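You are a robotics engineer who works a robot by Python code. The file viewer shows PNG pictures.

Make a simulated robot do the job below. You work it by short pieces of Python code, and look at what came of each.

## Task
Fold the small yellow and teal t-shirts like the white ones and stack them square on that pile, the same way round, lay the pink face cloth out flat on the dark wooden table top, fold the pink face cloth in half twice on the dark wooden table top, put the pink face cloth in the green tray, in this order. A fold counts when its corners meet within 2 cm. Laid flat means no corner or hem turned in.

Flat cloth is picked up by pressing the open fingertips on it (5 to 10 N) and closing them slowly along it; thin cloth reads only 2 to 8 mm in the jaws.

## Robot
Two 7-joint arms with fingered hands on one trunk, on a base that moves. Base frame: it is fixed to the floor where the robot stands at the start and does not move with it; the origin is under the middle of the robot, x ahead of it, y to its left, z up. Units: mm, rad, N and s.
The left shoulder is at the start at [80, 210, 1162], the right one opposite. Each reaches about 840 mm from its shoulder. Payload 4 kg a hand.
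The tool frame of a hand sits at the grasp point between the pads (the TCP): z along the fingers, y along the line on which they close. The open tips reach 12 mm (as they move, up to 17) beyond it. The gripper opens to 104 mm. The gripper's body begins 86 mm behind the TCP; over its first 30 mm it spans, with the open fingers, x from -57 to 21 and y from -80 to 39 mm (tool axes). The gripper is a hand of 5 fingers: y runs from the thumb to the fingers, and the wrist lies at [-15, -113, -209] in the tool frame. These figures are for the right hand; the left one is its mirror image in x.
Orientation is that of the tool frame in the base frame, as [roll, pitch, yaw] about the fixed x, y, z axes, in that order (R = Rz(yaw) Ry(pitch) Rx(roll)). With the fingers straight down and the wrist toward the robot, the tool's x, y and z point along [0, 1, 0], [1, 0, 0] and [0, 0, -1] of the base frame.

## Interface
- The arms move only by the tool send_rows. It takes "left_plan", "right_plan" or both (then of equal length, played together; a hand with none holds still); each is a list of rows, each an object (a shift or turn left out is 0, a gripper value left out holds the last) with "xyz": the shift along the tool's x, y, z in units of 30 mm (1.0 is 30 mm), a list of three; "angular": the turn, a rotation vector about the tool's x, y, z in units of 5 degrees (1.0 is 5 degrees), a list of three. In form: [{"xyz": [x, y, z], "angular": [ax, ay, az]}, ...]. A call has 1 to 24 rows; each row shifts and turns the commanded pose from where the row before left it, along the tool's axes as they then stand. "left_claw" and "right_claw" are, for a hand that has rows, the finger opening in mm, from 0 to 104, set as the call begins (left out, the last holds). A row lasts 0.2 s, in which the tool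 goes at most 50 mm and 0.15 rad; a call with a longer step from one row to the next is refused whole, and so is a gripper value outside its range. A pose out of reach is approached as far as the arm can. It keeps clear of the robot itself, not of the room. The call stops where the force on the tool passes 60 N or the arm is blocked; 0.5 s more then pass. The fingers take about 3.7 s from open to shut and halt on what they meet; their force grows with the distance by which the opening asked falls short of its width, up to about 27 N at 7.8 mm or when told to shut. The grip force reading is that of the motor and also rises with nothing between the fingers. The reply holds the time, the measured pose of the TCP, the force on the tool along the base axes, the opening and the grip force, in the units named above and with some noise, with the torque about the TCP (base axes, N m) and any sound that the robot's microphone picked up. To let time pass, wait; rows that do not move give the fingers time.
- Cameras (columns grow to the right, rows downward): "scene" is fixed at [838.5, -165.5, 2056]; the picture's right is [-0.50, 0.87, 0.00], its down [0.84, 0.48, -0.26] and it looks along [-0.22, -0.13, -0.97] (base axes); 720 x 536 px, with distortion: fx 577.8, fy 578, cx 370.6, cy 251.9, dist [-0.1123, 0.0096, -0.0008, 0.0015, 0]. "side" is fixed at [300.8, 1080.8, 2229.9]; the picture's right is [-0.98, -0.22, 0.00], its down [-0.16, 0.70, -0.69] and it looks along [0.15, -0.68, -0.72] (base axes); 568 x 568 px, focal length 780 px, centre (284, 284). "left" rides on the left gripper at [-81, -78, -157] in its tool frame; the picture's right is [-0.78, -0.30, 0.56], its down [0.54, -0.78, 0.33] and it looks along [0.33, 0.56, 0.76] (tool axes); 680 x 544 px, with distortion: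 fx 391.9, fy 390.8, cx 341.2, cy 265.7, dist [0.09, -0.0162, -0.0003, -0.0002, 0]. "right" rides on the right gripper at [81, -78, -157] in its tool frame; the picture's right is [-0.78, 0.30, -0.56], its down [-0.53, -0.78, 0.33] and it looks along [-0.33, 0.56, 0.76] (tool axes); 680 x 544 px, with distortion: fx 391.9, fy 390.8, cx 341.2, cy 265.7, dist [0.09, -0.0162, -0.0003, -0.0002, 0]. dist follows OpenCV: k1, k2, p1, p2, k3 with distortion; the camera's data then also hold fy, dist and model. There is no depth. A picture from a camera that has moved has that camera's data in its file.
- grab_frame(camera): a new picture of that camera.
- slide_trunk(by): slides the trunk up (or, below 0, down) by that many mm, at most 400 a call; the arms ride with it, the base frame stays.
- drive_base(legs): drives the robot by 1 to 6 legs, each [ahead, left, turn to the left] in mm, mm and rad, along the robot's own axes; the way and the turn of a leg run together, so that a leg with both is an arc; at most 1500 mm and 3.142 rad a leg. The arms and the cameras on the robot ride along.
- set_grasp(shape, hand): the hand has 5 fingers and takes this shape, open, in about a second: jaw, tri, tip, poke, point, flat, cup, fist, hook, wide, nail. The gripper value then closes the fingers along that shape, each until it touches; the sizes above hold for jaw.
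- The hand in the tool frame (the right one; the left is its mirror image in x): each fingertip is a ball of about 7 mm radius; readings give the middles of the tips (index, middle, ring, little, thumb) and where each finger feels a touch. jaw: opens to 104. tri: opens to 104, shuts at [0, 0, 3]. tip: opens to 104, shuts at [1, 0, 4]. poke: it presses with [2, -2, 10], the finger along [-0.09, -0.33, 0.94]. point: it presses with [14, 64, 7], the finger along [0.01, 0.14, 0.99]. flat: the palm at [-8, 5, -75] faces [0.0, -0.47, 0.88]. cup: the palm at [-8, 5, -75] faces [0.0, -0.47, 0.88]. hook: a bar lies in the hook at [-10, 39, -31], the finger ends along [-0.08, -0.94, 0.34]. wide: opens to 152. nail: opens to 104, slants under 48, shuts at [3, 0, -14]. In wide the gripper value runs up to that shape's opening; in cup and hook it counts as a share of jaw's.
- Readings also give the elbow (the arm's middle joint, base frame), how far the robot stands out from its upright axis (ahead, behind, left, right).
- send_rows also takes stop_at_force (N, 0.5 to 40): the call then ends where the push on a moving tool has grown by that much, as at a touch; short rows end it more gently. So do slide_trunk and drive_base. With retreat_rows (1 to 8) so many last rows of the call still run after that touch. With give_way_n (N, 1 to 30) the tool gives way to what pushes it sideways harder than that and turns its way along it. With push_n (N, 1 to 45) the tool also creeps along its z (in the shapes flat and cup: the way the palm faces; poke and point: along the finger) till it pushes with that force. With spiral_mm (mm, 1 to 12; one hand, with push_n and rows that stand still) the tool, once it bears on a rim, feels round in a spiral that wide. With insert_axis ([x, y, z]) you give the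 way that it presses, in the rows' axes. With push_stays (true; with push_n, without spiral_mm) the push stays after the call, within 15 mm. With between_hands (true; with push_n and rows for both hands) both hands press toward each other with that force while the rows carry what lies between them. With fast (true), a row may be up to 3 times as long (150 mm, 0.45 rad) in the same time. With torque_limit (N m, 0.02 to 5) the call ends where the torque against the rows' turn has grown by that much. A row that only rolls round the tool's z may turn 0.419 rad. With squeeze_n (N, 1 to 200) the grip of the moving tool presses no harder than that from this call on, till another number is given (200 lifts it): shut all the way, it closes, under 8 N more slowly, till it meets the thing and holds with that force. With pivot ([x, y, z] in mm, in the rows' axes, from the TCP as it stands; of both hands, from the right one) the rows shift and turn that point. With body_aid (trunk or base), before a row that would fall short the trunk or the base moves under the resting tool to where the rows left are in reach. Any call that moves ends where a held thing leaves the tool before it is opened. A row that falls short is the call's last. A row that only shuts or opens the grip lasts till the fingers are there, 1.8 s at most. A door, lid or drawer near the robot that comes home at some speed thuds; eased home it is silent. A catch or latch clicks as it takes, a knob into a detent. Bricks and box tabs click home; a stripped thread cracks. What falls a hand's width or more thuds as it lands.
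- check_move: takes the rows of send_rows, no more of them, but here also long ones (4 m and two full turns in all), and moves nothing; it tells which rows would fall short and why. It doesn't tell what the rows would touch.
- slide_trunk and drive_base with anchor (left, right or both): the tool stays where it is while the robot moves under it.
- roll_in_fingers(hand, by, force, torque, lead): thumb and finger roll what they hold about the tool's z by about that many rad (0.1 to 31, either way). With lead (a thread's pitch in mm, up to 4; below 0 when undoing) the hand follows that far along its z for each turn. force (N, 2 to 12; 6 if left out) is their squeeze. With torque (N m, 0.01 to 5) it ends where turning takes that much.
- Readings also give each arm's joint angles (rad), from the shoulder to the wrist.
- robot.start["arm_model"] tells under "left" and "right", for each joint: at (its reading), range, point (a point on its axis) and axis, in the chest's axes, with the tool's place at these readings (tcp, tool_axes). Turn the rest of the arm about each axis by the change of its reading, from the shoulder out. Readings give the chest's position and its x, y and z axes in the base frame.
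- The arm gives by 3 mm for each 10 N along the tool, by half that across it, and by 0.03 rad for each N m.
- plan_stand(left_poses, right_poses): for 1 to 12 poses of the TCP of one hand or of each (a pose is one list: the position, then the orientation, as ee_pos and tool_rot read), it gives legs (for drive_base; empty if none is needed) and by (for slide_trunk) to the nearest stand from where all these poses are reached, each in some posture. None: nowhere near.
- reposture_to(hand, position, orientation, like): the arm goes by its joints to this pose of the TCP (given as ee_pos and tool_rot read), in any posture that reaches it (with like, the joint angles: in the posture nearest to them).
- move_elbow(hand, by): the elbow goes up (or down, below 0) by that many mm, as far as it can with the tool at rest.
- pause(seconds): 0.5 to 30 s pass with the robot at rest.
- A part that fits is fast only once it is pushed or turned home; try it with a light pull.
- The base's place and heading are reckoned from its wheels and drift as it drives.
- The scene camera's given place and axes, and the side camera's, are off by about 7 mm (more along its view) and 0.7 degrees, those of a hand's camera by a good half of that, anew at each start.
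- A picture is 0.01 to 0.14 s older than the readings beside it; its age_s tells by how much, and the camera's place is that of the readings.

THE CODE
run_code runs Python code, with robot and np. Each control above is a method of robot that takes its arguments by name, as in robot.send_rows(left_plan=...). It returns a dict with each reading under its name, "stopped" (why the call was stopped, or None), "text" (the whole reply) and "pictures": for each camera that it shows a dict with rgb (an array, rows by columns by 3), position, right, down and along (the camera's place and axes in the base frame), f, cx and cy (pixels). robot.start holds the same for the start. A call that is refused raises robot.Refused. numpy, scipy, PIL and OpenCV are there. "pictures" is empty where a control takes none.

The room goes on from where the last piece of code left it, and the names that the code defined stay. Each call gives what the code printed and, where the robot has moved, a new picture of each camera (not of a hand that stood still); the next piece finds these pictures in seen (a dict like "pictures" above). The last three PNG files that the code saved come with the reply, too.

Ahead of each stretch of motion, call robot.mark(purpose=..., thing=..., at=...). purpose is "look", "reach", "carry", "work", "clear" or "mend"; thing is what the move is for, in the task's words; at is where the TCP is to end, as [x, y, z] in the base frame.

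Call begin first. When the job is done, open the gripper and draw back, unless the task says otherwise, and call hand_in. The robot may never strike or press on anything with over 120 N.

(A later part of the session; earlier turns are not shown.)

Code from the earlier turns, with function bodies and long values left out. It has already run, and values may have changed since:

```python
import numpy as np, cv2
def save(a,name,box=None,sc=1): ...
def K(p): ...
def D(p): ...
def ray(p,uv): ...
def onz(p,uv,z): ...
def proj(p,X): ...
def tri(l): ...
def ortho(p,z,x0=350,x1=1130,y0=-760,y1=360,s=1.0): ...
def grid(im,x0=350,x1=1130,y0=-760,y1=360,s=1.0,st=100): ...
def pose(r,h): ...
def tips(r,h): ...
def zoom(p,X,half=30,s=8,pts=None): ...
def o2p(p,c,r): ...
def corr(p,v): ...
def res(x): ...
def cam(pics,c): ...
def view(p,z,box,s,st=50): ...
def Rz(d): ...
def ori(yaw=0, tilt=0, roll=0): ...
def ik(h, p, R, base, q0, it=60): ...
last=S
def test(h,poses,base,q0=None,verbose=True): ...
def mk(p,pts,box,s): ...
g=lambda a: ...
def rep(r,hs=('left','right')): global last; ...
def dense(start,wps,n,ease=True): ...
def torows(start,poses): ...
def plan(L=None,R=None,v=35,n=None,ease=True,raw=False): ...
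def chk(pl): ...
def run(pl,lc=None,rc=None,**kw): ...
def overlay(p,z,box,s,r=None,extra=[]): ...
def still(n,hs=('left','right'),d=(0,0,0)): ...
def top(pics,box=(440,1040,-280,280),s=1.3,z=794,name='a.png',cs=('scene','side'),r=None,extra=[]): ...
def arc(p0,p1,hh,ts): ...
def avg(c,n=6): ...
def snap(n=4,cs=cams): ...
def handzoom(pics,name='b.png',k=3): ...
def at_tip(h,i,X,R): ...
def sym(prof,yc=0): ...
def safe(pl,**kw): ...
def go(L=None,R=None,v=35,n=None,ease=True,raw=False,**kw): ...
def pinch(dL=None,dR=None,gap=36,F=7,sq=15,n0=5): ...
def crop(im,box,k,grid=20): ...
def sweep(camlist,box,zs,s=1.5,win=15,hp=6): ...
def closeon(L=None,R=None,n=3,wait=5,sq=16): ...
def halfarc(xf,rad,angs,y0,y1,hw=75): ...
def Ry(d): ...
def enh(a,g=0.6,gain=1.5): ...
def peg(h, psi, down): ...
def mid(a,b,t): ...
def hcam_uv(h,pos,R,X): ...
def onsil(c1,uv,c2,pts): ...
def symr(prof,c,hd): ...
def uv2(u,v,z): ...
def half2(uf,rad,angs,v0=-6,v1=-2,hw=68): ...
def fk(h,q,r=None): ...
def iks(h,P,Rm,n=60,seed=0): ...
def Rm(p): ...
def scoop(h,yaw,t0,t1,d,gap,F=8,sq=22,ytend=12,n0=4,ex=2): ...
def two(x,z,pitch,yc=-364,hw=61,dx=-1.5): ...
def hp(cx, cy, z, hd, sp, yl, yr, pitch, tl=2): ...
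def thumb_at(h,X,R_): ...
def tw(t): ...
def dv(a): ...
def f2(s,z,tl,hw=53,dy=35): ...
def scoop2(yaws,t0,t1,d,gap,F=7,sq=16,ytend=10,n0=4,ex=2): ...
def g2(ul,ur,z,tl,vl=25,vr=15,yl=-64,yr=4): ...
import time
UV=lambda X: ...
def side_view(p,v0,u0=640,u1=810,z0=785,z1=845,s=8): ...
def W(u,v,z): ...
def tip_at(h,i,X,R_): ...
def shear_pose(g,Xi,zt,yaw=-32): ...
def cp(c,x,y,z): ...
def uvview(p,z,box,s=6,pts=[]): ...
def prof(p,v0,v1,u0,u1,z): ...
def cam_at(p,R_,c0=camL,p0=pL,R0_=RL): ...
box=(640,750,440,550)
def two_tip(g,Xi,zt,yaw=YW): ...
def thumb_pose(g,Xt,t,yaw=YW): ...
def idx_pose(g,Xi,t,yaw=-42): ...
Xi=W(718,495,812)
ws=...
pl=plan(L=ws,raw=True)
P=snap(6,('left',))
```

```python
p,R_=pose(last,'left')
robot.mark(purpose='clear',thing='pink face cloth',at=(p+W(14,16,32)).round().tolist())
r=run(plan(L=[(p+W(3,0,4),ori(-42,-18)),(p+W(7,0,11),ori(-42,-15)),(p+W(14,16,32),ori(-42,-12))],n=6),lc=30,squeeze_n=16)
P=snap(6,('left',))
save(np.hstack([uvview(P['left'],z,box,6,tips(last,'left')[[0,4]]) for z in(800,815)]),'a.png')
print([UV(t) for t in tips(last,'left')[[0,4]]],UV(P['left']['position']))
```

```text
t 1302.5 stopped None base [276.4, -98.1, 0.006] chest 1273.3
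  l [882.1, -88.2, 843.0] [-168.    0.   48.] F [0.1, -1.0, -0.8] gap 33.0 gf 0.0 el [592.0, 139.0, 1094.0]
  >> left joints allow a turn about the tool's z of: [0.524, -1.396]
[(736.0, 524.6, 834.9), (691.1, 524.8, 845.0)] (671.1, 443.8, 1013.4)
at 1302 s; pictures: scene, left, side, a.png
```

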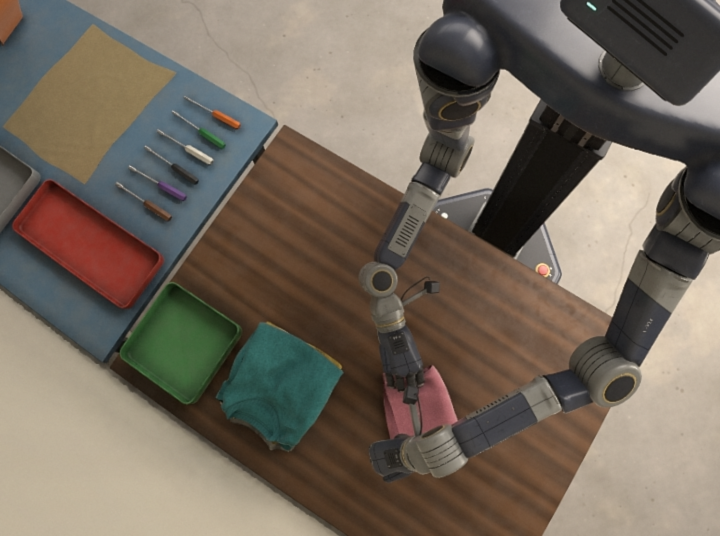

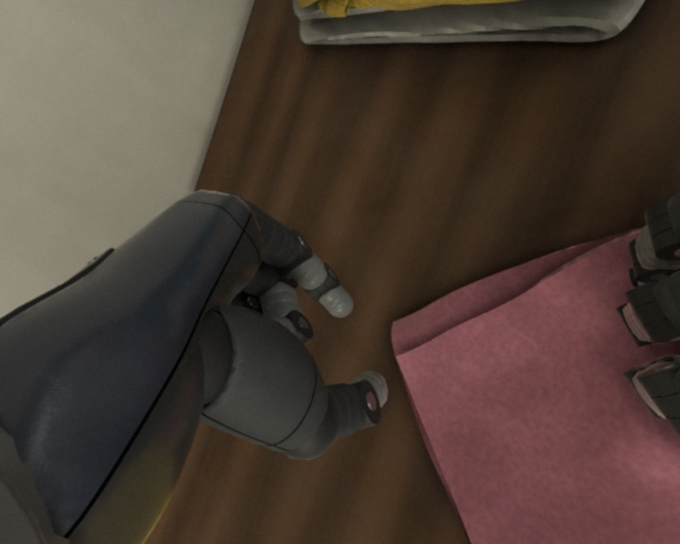

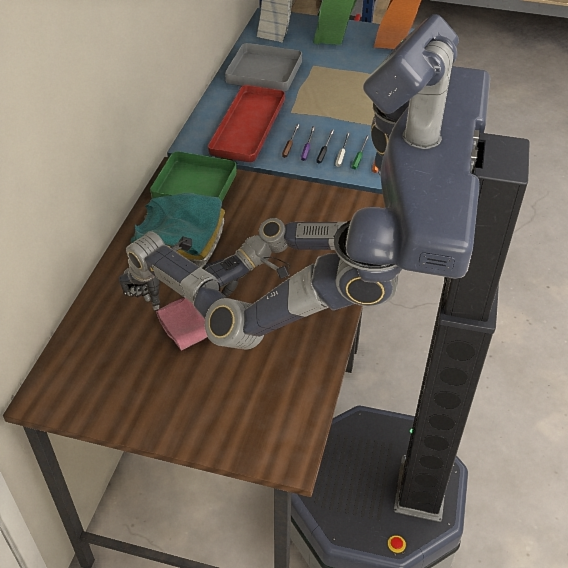

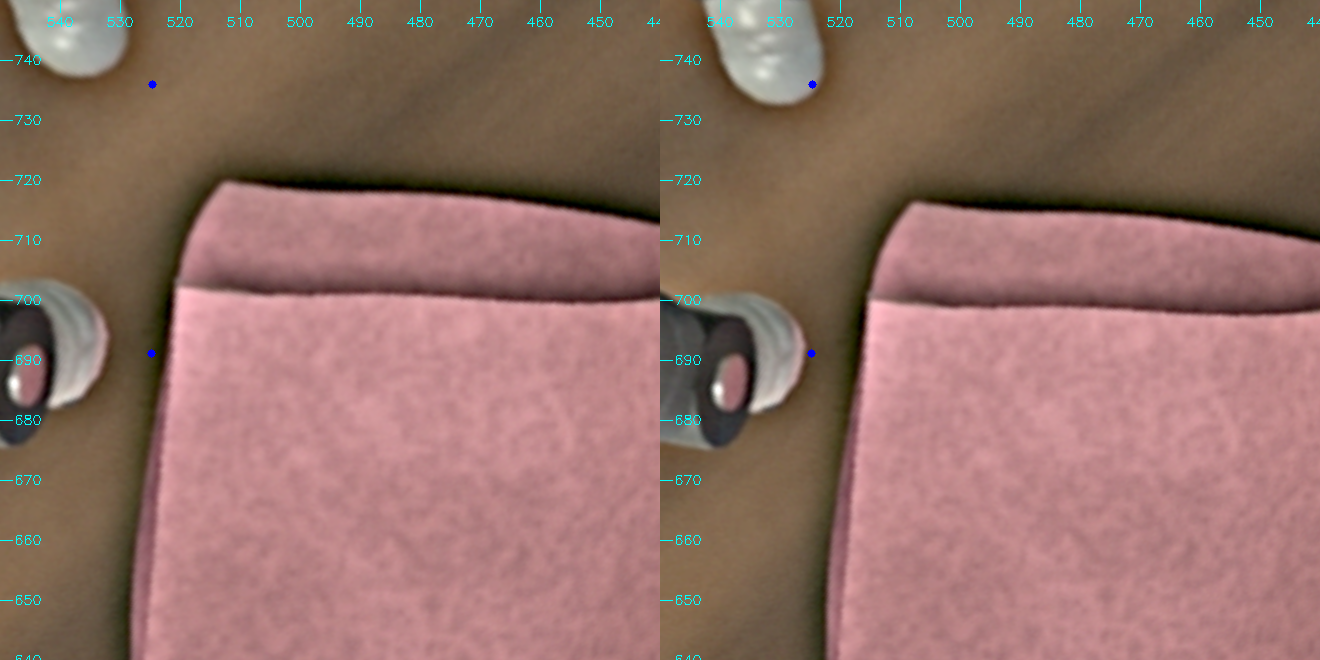

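```python
robot.mark(purpose='work',thing='pink face cloth',at=W(700,509,811).round().tolist())
ti=np.array(last['left_fingertips'][0])
go(L=[idx_pose(29,W(730,509,814),-22),idx_pose(29,W(729.5,509,798.7),-26)],n=7,lc=29)
print([UV(t) for t in tips(last,'left')[[0,4]]])
ws=[idx_pose(g,W(u,510,z),t) for g,u,z,t in[(24.5,726.5,798.8,-26),(19,722,798.9,-26),(13.5,717.5,799.6,-26),(8,714,801.3,-25),(4.5,712.5,803,-24)]]
pl=plan(L=ws,raw=True); pl['left_plan']+=[{'xyz':[0,0,0]}]*3
run(pl,lc=0,squeeze_n=16)
print([UV(t) for t in tips(last,'left')[[0,4]]],last['left_fingertips'])
P=snap(4,('left',)); a=uvview(P['left'],808,box,6,tips(last,'left')[[0,4]])
r=rep(robot.pause(seconds=20),('left','right'))
print(last['right_fingertips'])
P=snap(4,('left',))
save(np.hstack([a,uvview(P['left'],808,box,6,tips(last,'left')[[0,4]])]),'a.png')
```

```text
t 1305.0 stopped None base [276.4, -98.1, 0.006] chest 1273.3
  l [869.1, -97.7, 810.9] [-154.   -0.   48.] F [1.5, 0.0, 0.9] gap 31.2 gf 0.1 el [613.0, 56.0, 1134.0]
  >> left joints allow a turn about the tool's z of: [0.0, -0.873]
[(728.8, 509.0, 799.4), (688.9, 509.0, 818.5)]
t 1307.1 stopped None base [276.4, -98.1, 0.006] chest 1273.3
  l [865.2, -93.1, 811.6] [-156.    0.   48.] F [0.5, -0.8, 1.9] gap 0.0 gf 16.1 el [609.0, 83.0, 1118.0]
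  >> left_mean force: [0.7, -1.17, 1.32] | right_mean force: [0.59, 0.81, -0.95] | left joints allow a turn about the tool's z of: [0.175, -1.047]
[(708.9, 509.0, 803.8), (694.2, 509.7, 811.7)] [[-0.7, 6.5, 5.6], [8.7, -3.7, -50.2], [25.0, -7.0, -57.8], [36.8, -8.1, -63.3], [-0.1, -10.2, 4.4]]
t 1327.1 stopped None base [276.4, -98.1, 0.006] chest 1273.3
  l [865.2, -93.0, 811.7] [-156.    0.   48.] F [0.7, -0.8, 3.1] gap 0.0 gf 16.9 el [609.0, 83.0, 1118.0]
  r [749.5, -120.8, 821.8] [149.   0. 138.] F [1.6, 0.4, -0.6] gap 2.7 gf 16.1 el [323.0, -297.0, 975.0]
  >> left_mean force: [0.33, -0.64, 2.24] | right_mean force: [0.99, 0.25, -1.22]
[[6.8, 9.9, 5.4], [-10.3, 10.6, 4.3], [-28.2, 3.6, -0.5], [-41.8, 4.2, -11.7], [1.8, -8.9, 3.1]]
at 1327 s; pictures: scene, left, side, a.png
```

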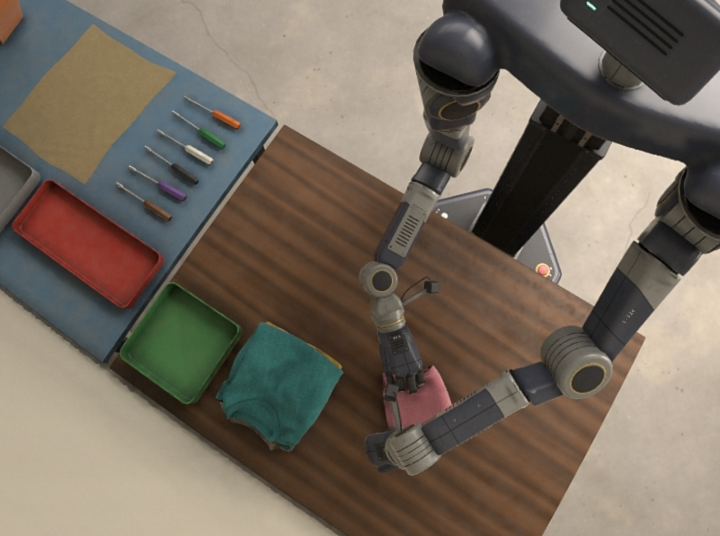

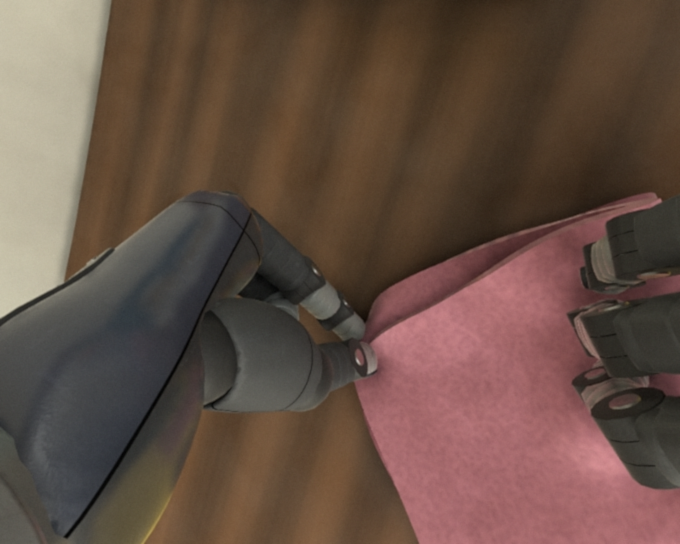

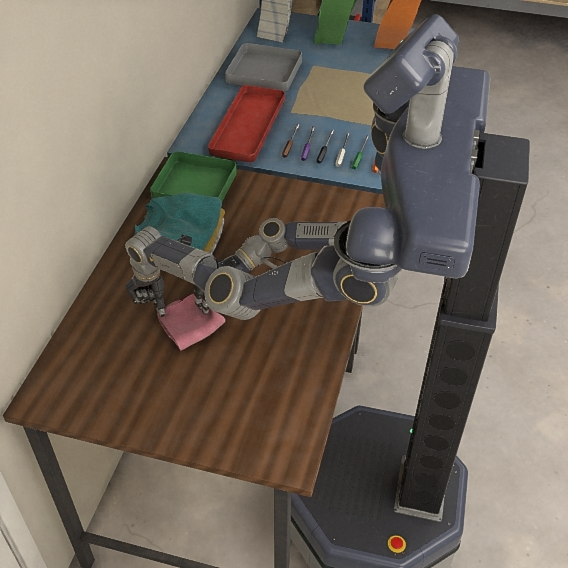

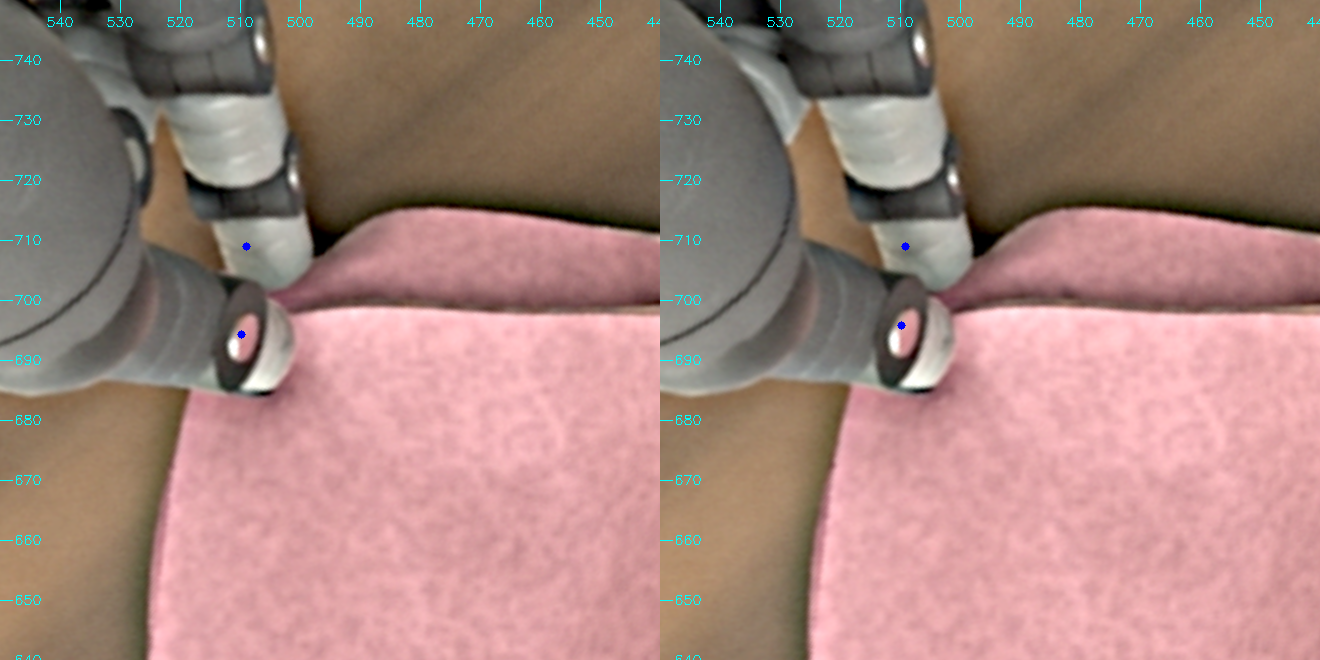

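```python
p,R_=pose(last,'left')
robot.mark(purpose='clear',thing='pink face cloth',at=(p+W(10,16,32)).round().tolist())
r=run(plan(L=[(p+W(3,0,4),ori(-42,-21)),(p+W(6,0,11),ori(-42,-17)),(p+W(10,16,32),ori(-42,-12))],n=6),lc=30,squeeze_n=16)
P=snap(6,('left',))
save(np.hstack([uvview(P['left'],z,box,6,tips(last,'left')[[0,4]]) for z in(800,815)]),'a.png')
print([UV(t) for t in tips(last,'left')[[0,4]]],UV(P['left']['position']))
```

```text
t 1328.7 stopped None base [276.4, -98.1, 0.006] chest 1273.5
  l [883.3, -86.9, 843.3] [-168.   -0.   48.] F [-0.8, -0.7, -0.7] gap 33.3 gf 0.1 el [594.0, 139.0, 1096.0]
  >> left joints allow a turn about the tool's z of: [0.524, -1.396]
[(735.3, 526.5, 834.3), (691.5, 525.9, 845.0)] (671.8, 445.0, 1013.7)
at 1329 s; pictures: scene, left, side, a.png
```

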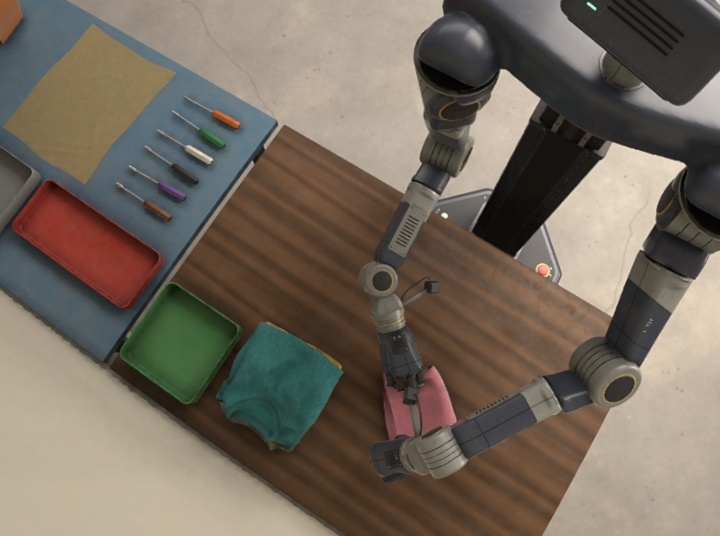

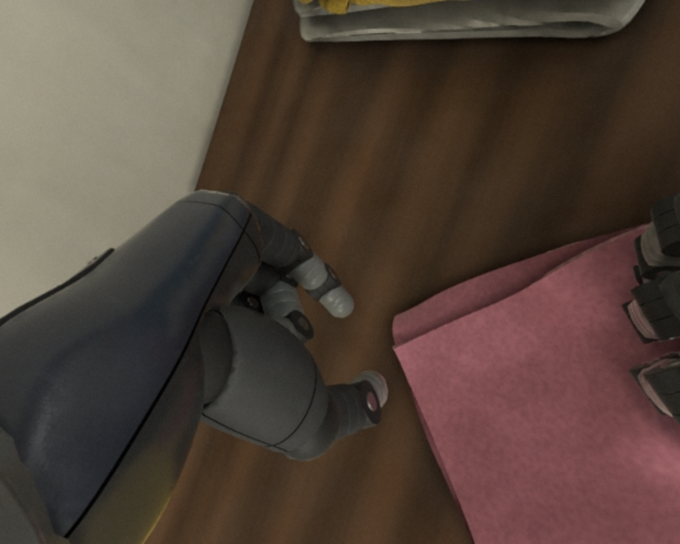

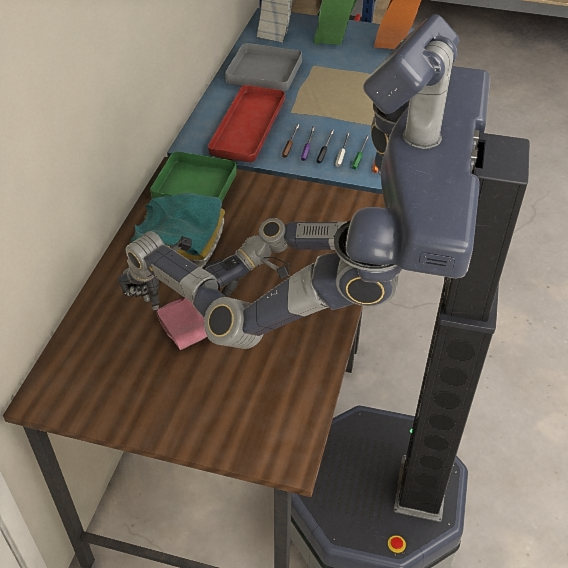

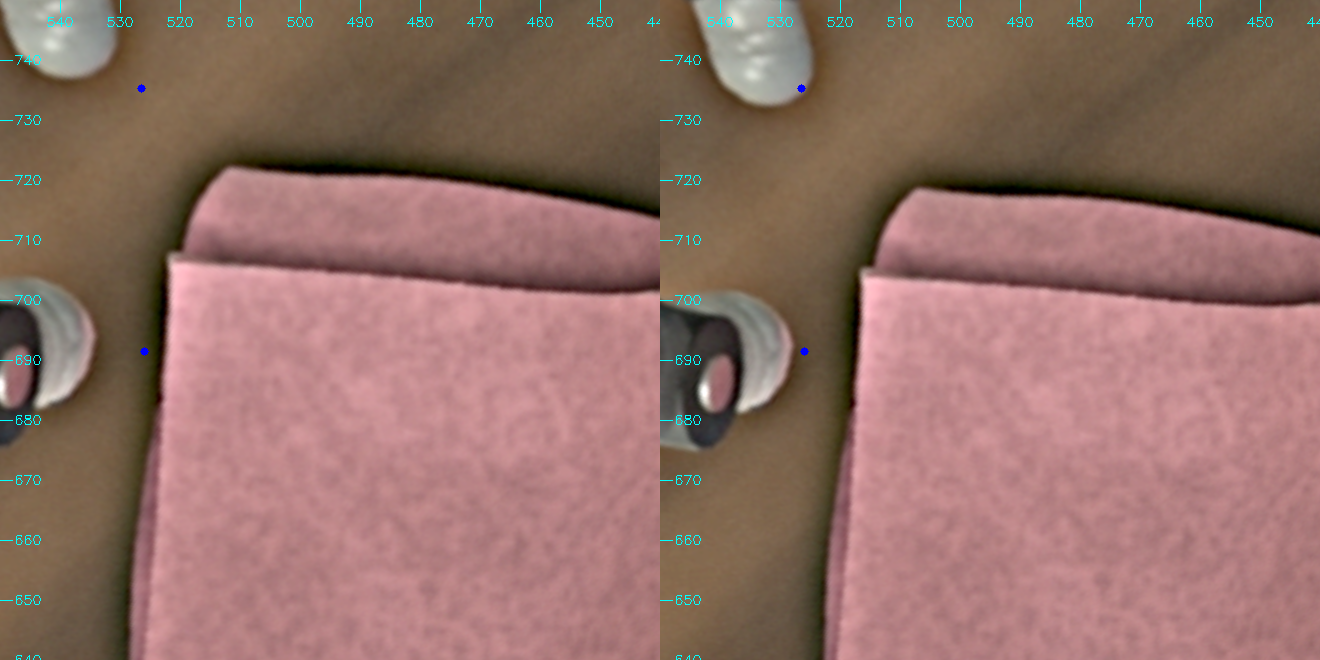

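```python
p,R_=pose(last,'right')
X=(885,85,832)
robot.mark(purpose='clear',thing='pink face cloth',at=(p+W(0,-14,45)).round().tolist())
r=run(plan(R=[(p+W(0,-2,-3),ori(48,24))],n=5),rc=40)
print([UV(t) for t in tips(last,'right')[[0,4]]])
go(L=[((885,5,862),ori(-52,8)),(X,ori(-64,26))],R=[(p+W(0,-14,6),ori(48,20)),(p+W(0,-14,48),ori(48,10))],rc=47)
P=snap(12,('left','scene','right'))
S=cam(P,'scene')
save(uvview(S,808,(560,750,360,550),4),'a.png')
save(crop(enh(P['left']['rgb'],0.6,1.3),(430,90,660,230),6),'b.png')
us,pr=prof(S,505,511,695,740,808); print([(float(u),int(x)) for u,x in zip(us[::3],pr[0][::3])])
```

```text
t 1330.0 stopped None base [276.4, -98.1, 0.006] chest 1273.5
  r [748.6, -122.1, 819.0] [156.   0. 138.] F [-0.3, 1.5, -1.3] gap 40.8 gf 0.1 el [331.0, -308.0, 974.0]
  >> right joints allow a turn about the tool's z of: [1.396, -4.538]
[(632.1, 435.8, 826.5), (638.2, 385.3, 804.0)]
t 1332.7 stopped None base [276.4, -98.1, 0.006] chest 1273.8
  l [885.6, 83.9, 832.0] [154.  -0.  26.] F [-0.9, 0.3, -1.4] gap 33.0 gf 0.0 el [524.0, 220.0, 1052.0]
  r [740.8, -130.6, 868.8] [170.  -0. 138.] F [-0.1, 0.7, 0.4] gap 46.2 gf 0.1 el [379.0, -354.0, 978.0]
  >> left joints allow a turn about the tool's z of: [0.349, -3.491] | right joints allow a turn about the tool's z of: [2.269, -3.142]
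[(695.0, 159), (696.5, 161), (698.0, 164), (699.5, 166), (701.0, 167), (702.5, 167), (704.0, 168), (705.5, 168), (707.0, 170), (708.5, 168), (710.0, 151), (711.5, 129), (713.0, 119), (714.5, 122), (716.0, 124), (717.5, 122), (719.0, 122), (720.5, 123), (722.0, 122), (723.5, 120), (725.0, 119), (726.5, 116), (728.0, 104), (729.5, 79), (731.0, 59), (732.5, 55), (734.0, 58), (735.5, 60), (737.0, 63), (738.5, 67)]
at 1333 s; pictures: scene, right, left, side, a.png, b.png
```

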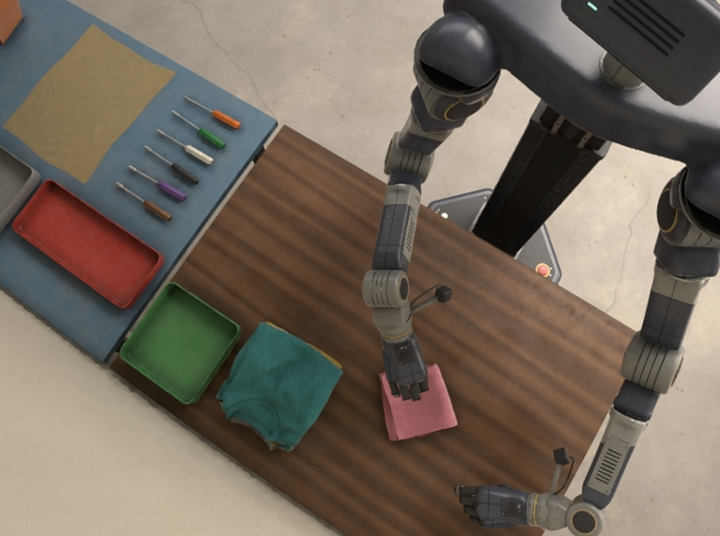

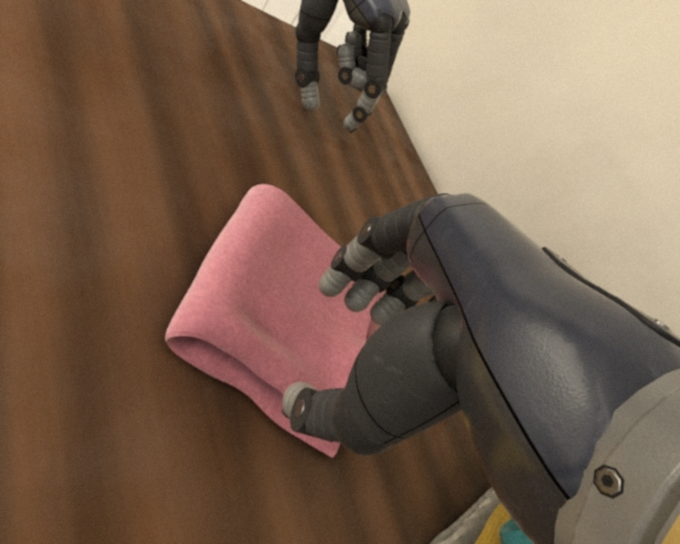

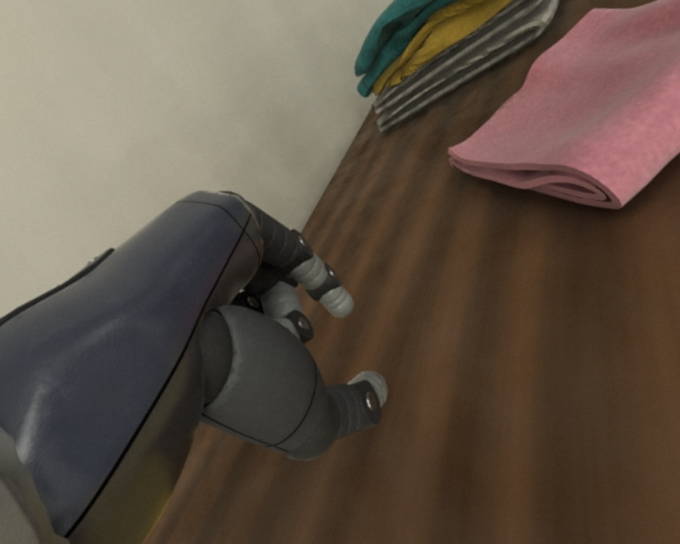

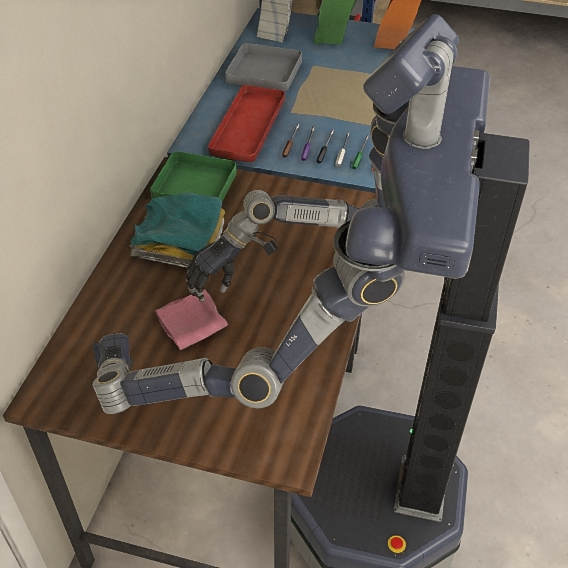

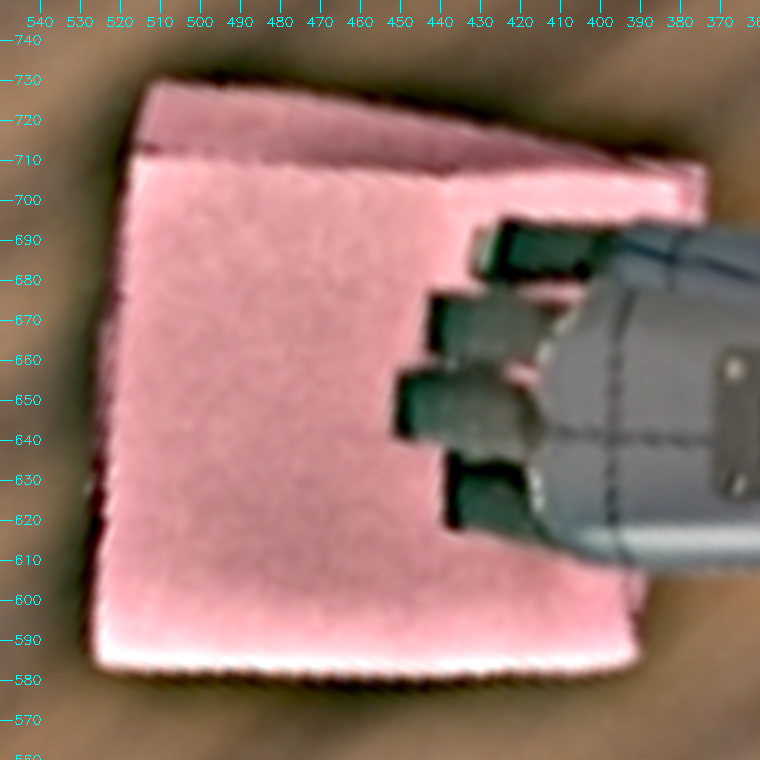

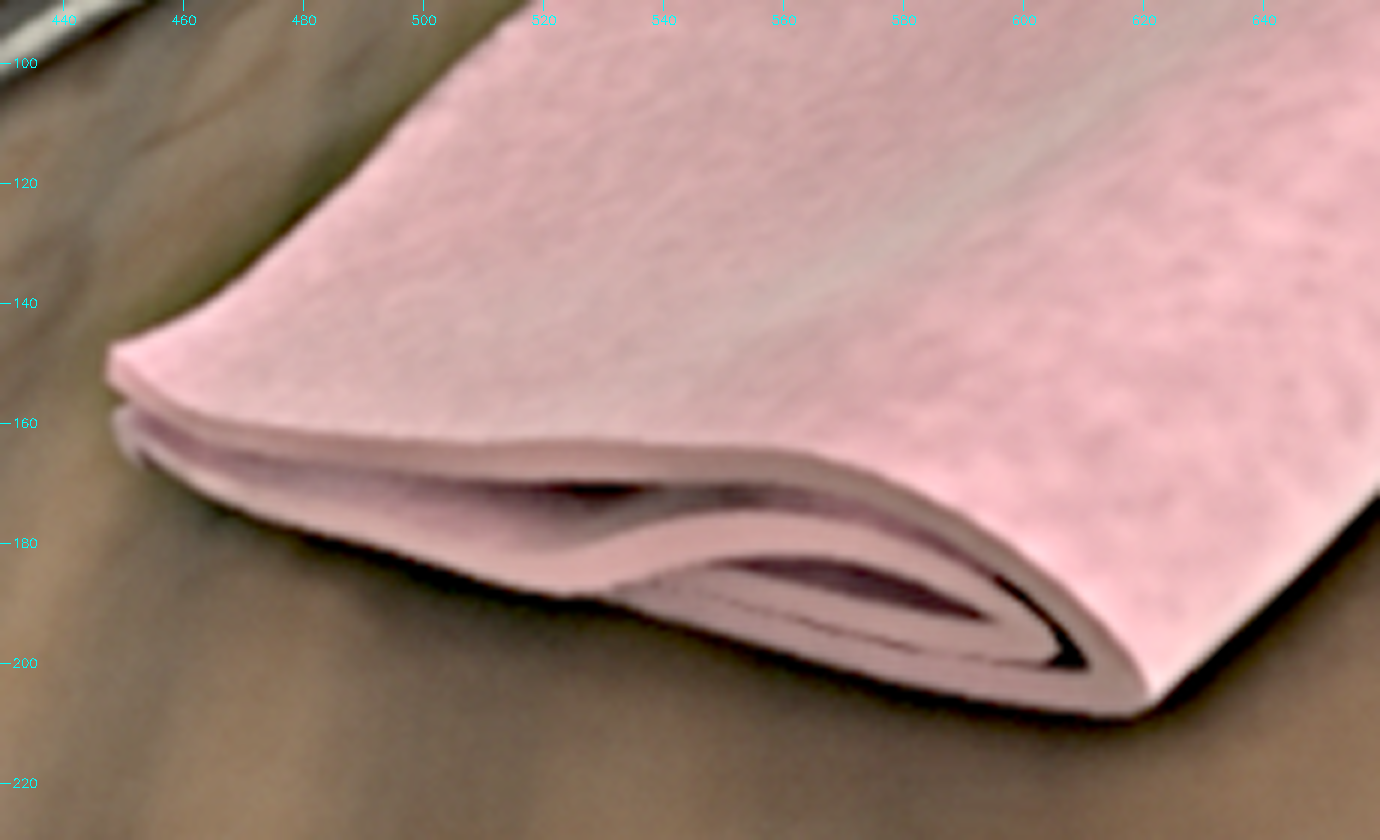

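```python
print(UV(P['left']['position']))
for a in[(615,209),(590,205.3),(570,200.3),(555,196.3),(540,191.7),(532,189.5)]: print('1st',a,UV(onz(P['left'],a,792)))
for a in[(590,198),(570,194),(555,190),(547,187.3)]: print('1/2',a,UV(onz(P['left'],a,796.7)))
for a in[(523,189),(500,183.3),(480,177.8),(465,172),(455,166.3),(450,166)]: print('3rd',a,[UV(onz(P['left'],a,z)) for z in(794,798,802)])
for a in[(447.5,147),(448,156)]: print('4th',[UV(onz(P['left'],a,z)) for z in(812,816,820)])
```

```text
(442.7, 630.6, 938.9)
1st (615, 209) (582.9, 521.3, 792.0)
1st (590, 205.3) (595.3, 521.8, 792.0)
1st (570, 200.3) (607.7, 521.0, 792.0)
1st (555, 196.3) (618.1, 520.1, 792.0)
1st (540, 191.7) (630.0, 518.8, 792.0)
1st (532, 189.5) (636.7, 518.3, 792.0)
1/2 (590, 198) (594.0, 521.1, 796.7)
1/2 (570, 194) (605.8, 520.6, 796.7)
1/2 (555, 190) (616.2, 519.6, 796.7)
1/2 (547, 187.3) (622.6, 518.7, 796.7)
3rd (523, 189) [(640.4, 520.5, 794.0), (635.0, 523.6, 798.0), (629.5, 526.6, 802.0)]
3rd (500, 183.3) [(662.2, 519.3, 794.0), (656.1, 522.4, 798.0), (650.0, 525.4, 802.0)]
3rd (480, 177.8) [(684.8, 517.6, 794.0), (678.1, 520.7, 798.0), (671.5, 523.8, 802.0)]
3rd (465, 172) [(706.3, 514.6, 794.0), (699.0, 517.8, 798.0), (691.7, 521.0, 802.0)]
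3rd (455, 166.3) [(724.6, 510.7, 794.0), (716.8, 514.0, 798.0), (709.0, 517.3, 802.0)]
3rd (450, 166) [(731.2, 511.1, 794.0), (723.2, 514.4, 798.0), (715.3, 517.7, 802.0)]
4th [(721.7, 508.5, 812.0), (712.9, 512.3, 816.0), (704.1, 516.2, 820.0)]
4th [(709.5, 517.1, 812.0), (701.1, 520.7, 816.0), (692.7, 524.3, 820.0)]
at 1333 s; pictures: none, as the robot has not moved
```

```python
print(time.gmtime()[3:6])
P=snap(10,('scene','side'))
bx=(780,1100,-770,-440)
save(np.hstack([enh(overlay(cam(P,'scene'),z,bx,2.6),.7,1.3) for z in(797,838)]),'a.png')
save(np.hstack([enh(overlay(cam(P,'side'),z,bx,2.6),.7,1.3) for z in(797,838)]),'b.png')
```

```text
(5, 43, 41)
at 1333 s; pictures: a.png, b.png
```

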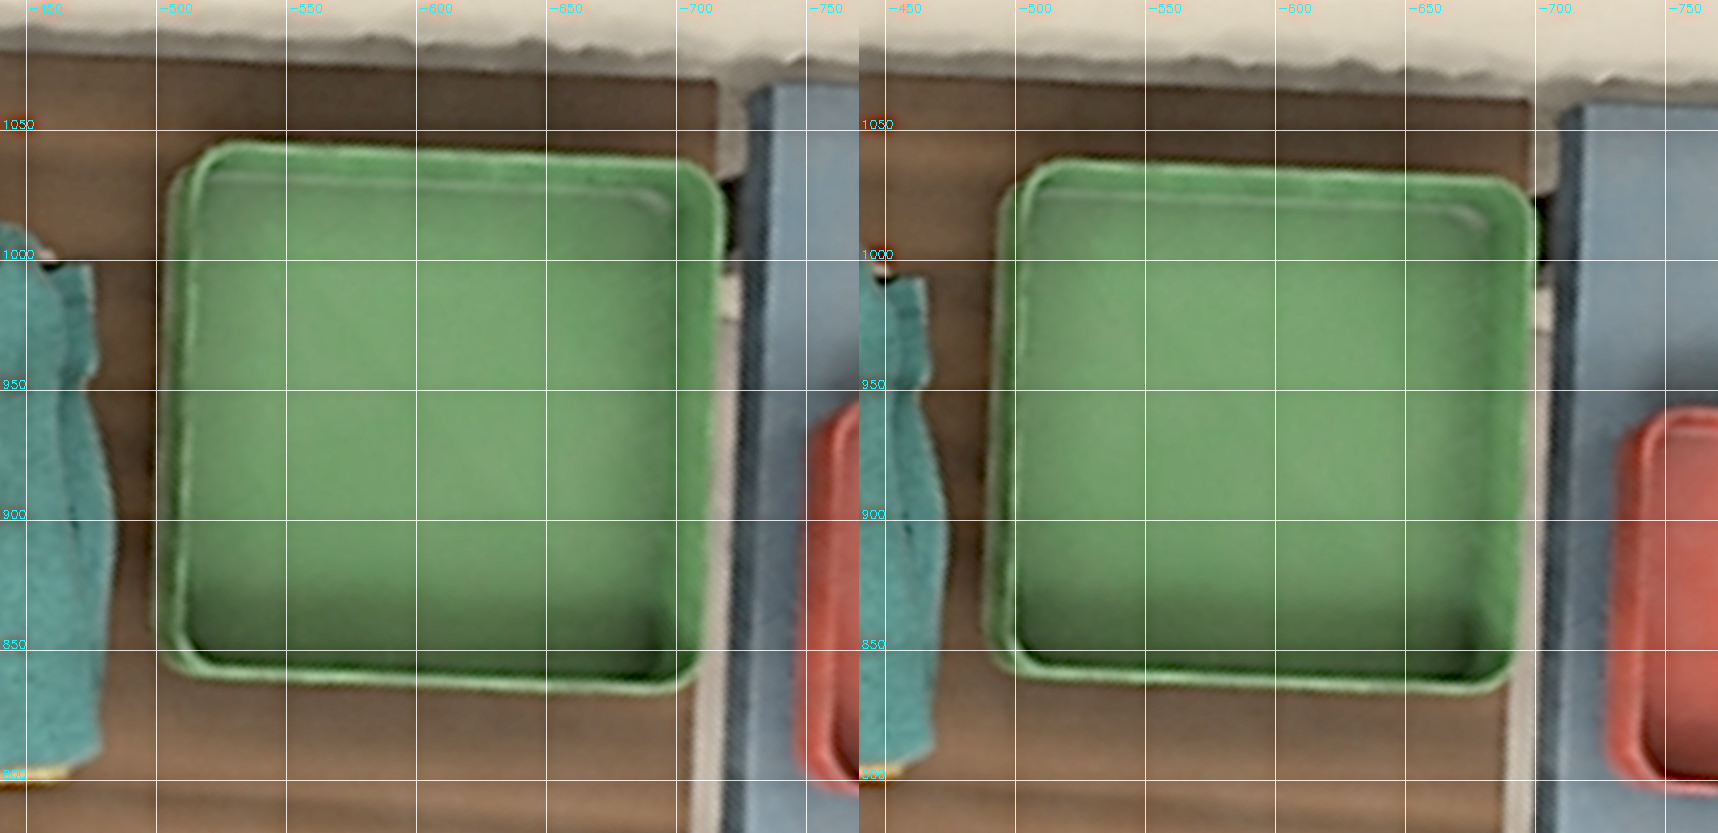

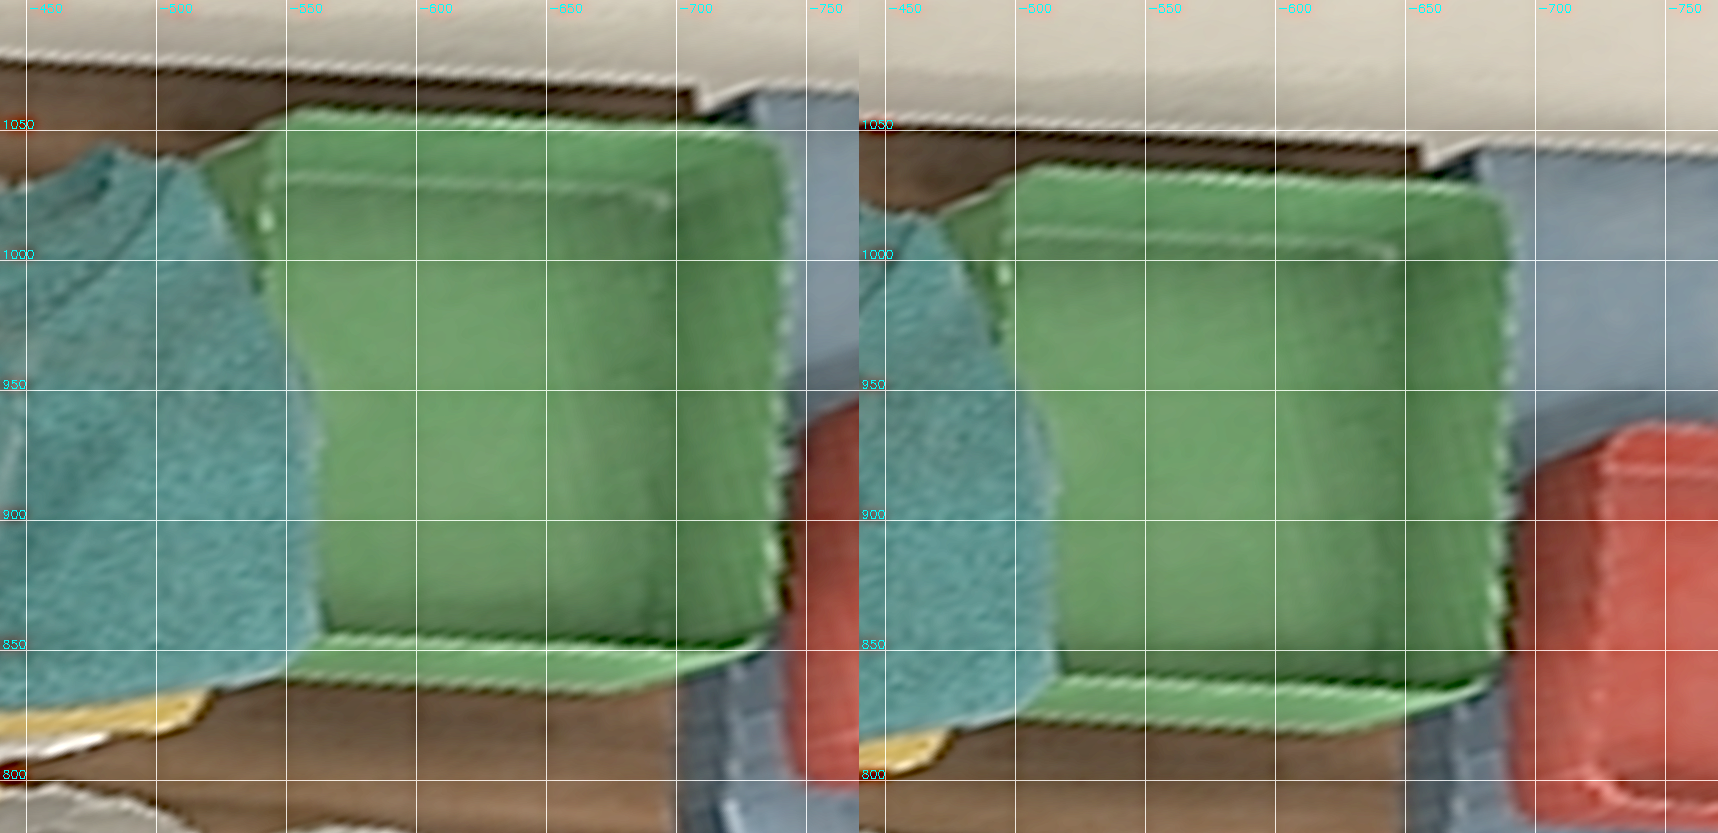

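```python
P=snap(6,('right',))
bx=(560,750,350,550)
save(np.hstack([uvview(P['right'],z,bx,3.5,tips(last,'right')[[0,1,2,4]]) for z in(802,820)]),'a.png')
print([UV(t) for t in tips(last,'right')],UV(P['right']['position']))
```

```text
[(632.3, 429.2, 870.3), (648.6, 429.8, 870.0), (666.5, 429.4, 873.5), (680.9, 429.0, 886.1), (638.0, 368.8, 860.2)] (556.4, 295.8, 1010.3)
at 1333 s; pictures: a.png
```

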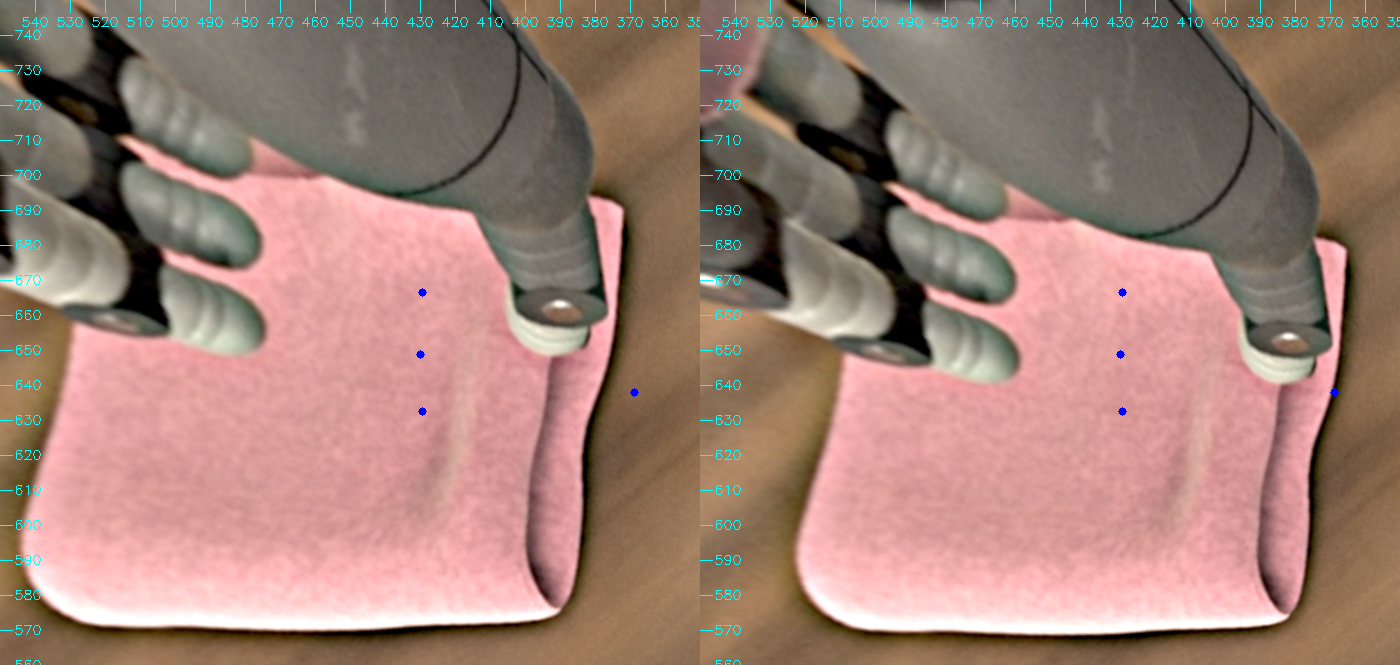

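```python
tg=W(639,397.5,812.5)
robot.mark(purpose='reach',thing='pink face cloth',at=tg.round().tolist())
go(L=[((775,140,965),ori(-55,6))],R=[(tg+W(0,0,22),ori(44,9)),(tg,ori(44,9))],n=9)
r=scoop2({'right':44},9,24,10,46.5,F=9,sq=16,ytend=12,ex=2.5)
p,R_=pose(last,'right')
robot.mark(purpose='carry',thing='pink face cloth',at=[890,-600,826])
go(R=[(p+W(0,10,42),ori(44,16))],n=5)
print(last['right_fingertips'])
P=snap(4,('left','right'))
save(np.hstack([crop(enh(P['left']['rgb'],0.6,1.3),(370,40,650,270),3),crop(enh(P['right']['rgb'],0.6,1.2),(170,220,450,450),3)]),'a.png')
```

```text
t 1335.0 stopped None base [276.4, -98.1, 0.006] chest 1273.6
  l [774.9, 140.9, 965.5] [174.   0.  35.] F [0.1, 0.0, -1.7] gap 33.0 gf 0.1 el [436.0, 273.0, 1034.0]
  r [740.8, -132.3, 812.9] [171.   0. 134.] F [0.2, 0.8, 0.3] gap 46.2 gf 0.1 el [361.0, -338.0, 975.0]
  >> left joints allow a turn about the tool's z of: [2.443, -2.094] | right joints allow a turn about the tool's z of: [3.316, -2.967]
t 1336.3 stopped None base [276.4, -98.1, 0.006] chest 1273.7
  r [742.0, -131.6, 807.4] [171.   0. 134.] F [-2.4, -0.6, 7.2] gap 47.7 gf 0.0 el [362.0, -339.0, 975.0]
  >> left_mean force: [0.57, 0.28, -1.52] | right_mean force: [-1.12, 0.27, 4.96] | right_touch: [-, -, -, -, [4.0, -35.4, 12.2]] | right joints allow a turn about the tool's z of: [3.316, -2.967]
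right [[759.9, -106.2, 808.5], [771.9, -118.5, 809.4], [719.9, -153.2, 799.5]]
t 1338.8 stopped None base [276.4, -98.1, 0.006] chest 1273.6
  r [749.0, -124.9, 806.3] [156.  -0. 134.] F [-1.1, 0.2, 7.5] gap 8.4 gf 16.6 el [324.0, -299.0, 975.0]
  >> left_mean force: [-0.32, 0.49, -1.01] | right_mean force: [-1.62, 0.18, 8.41] | right joints allow a turn about the tool's z of: [1.396, -4.538]
right [15.3, 14.0, 8.1, 8.9, -9.2] [[756.3, -110.0, 808.9], [767.0, -122.2, 807.4], [743.7, -129.5, 799.4]]
t 1340.1 stopped None base [276.4, -98.1, 0.006] chest 1273.6
  r [755.7, -117.1, 844.0] [164.  -0. 134.] F [1.1, -0.1, -1.8] gap 7.8 gf 15.7 el [363.0, -339.0, 975.0]
  >> right joints allow a turn about the tool's z of: [3.316, -3.142]
[[6.7, 13.9, 4.0], [-9.9, 13.5, 5.2], [-27.5, 9.8, 0.9], [-41.9, 8.9, -12.2], [0.4, -9.2, 3.4]]
at 1340 s; pictures: scene, right, left, side, a.png
```

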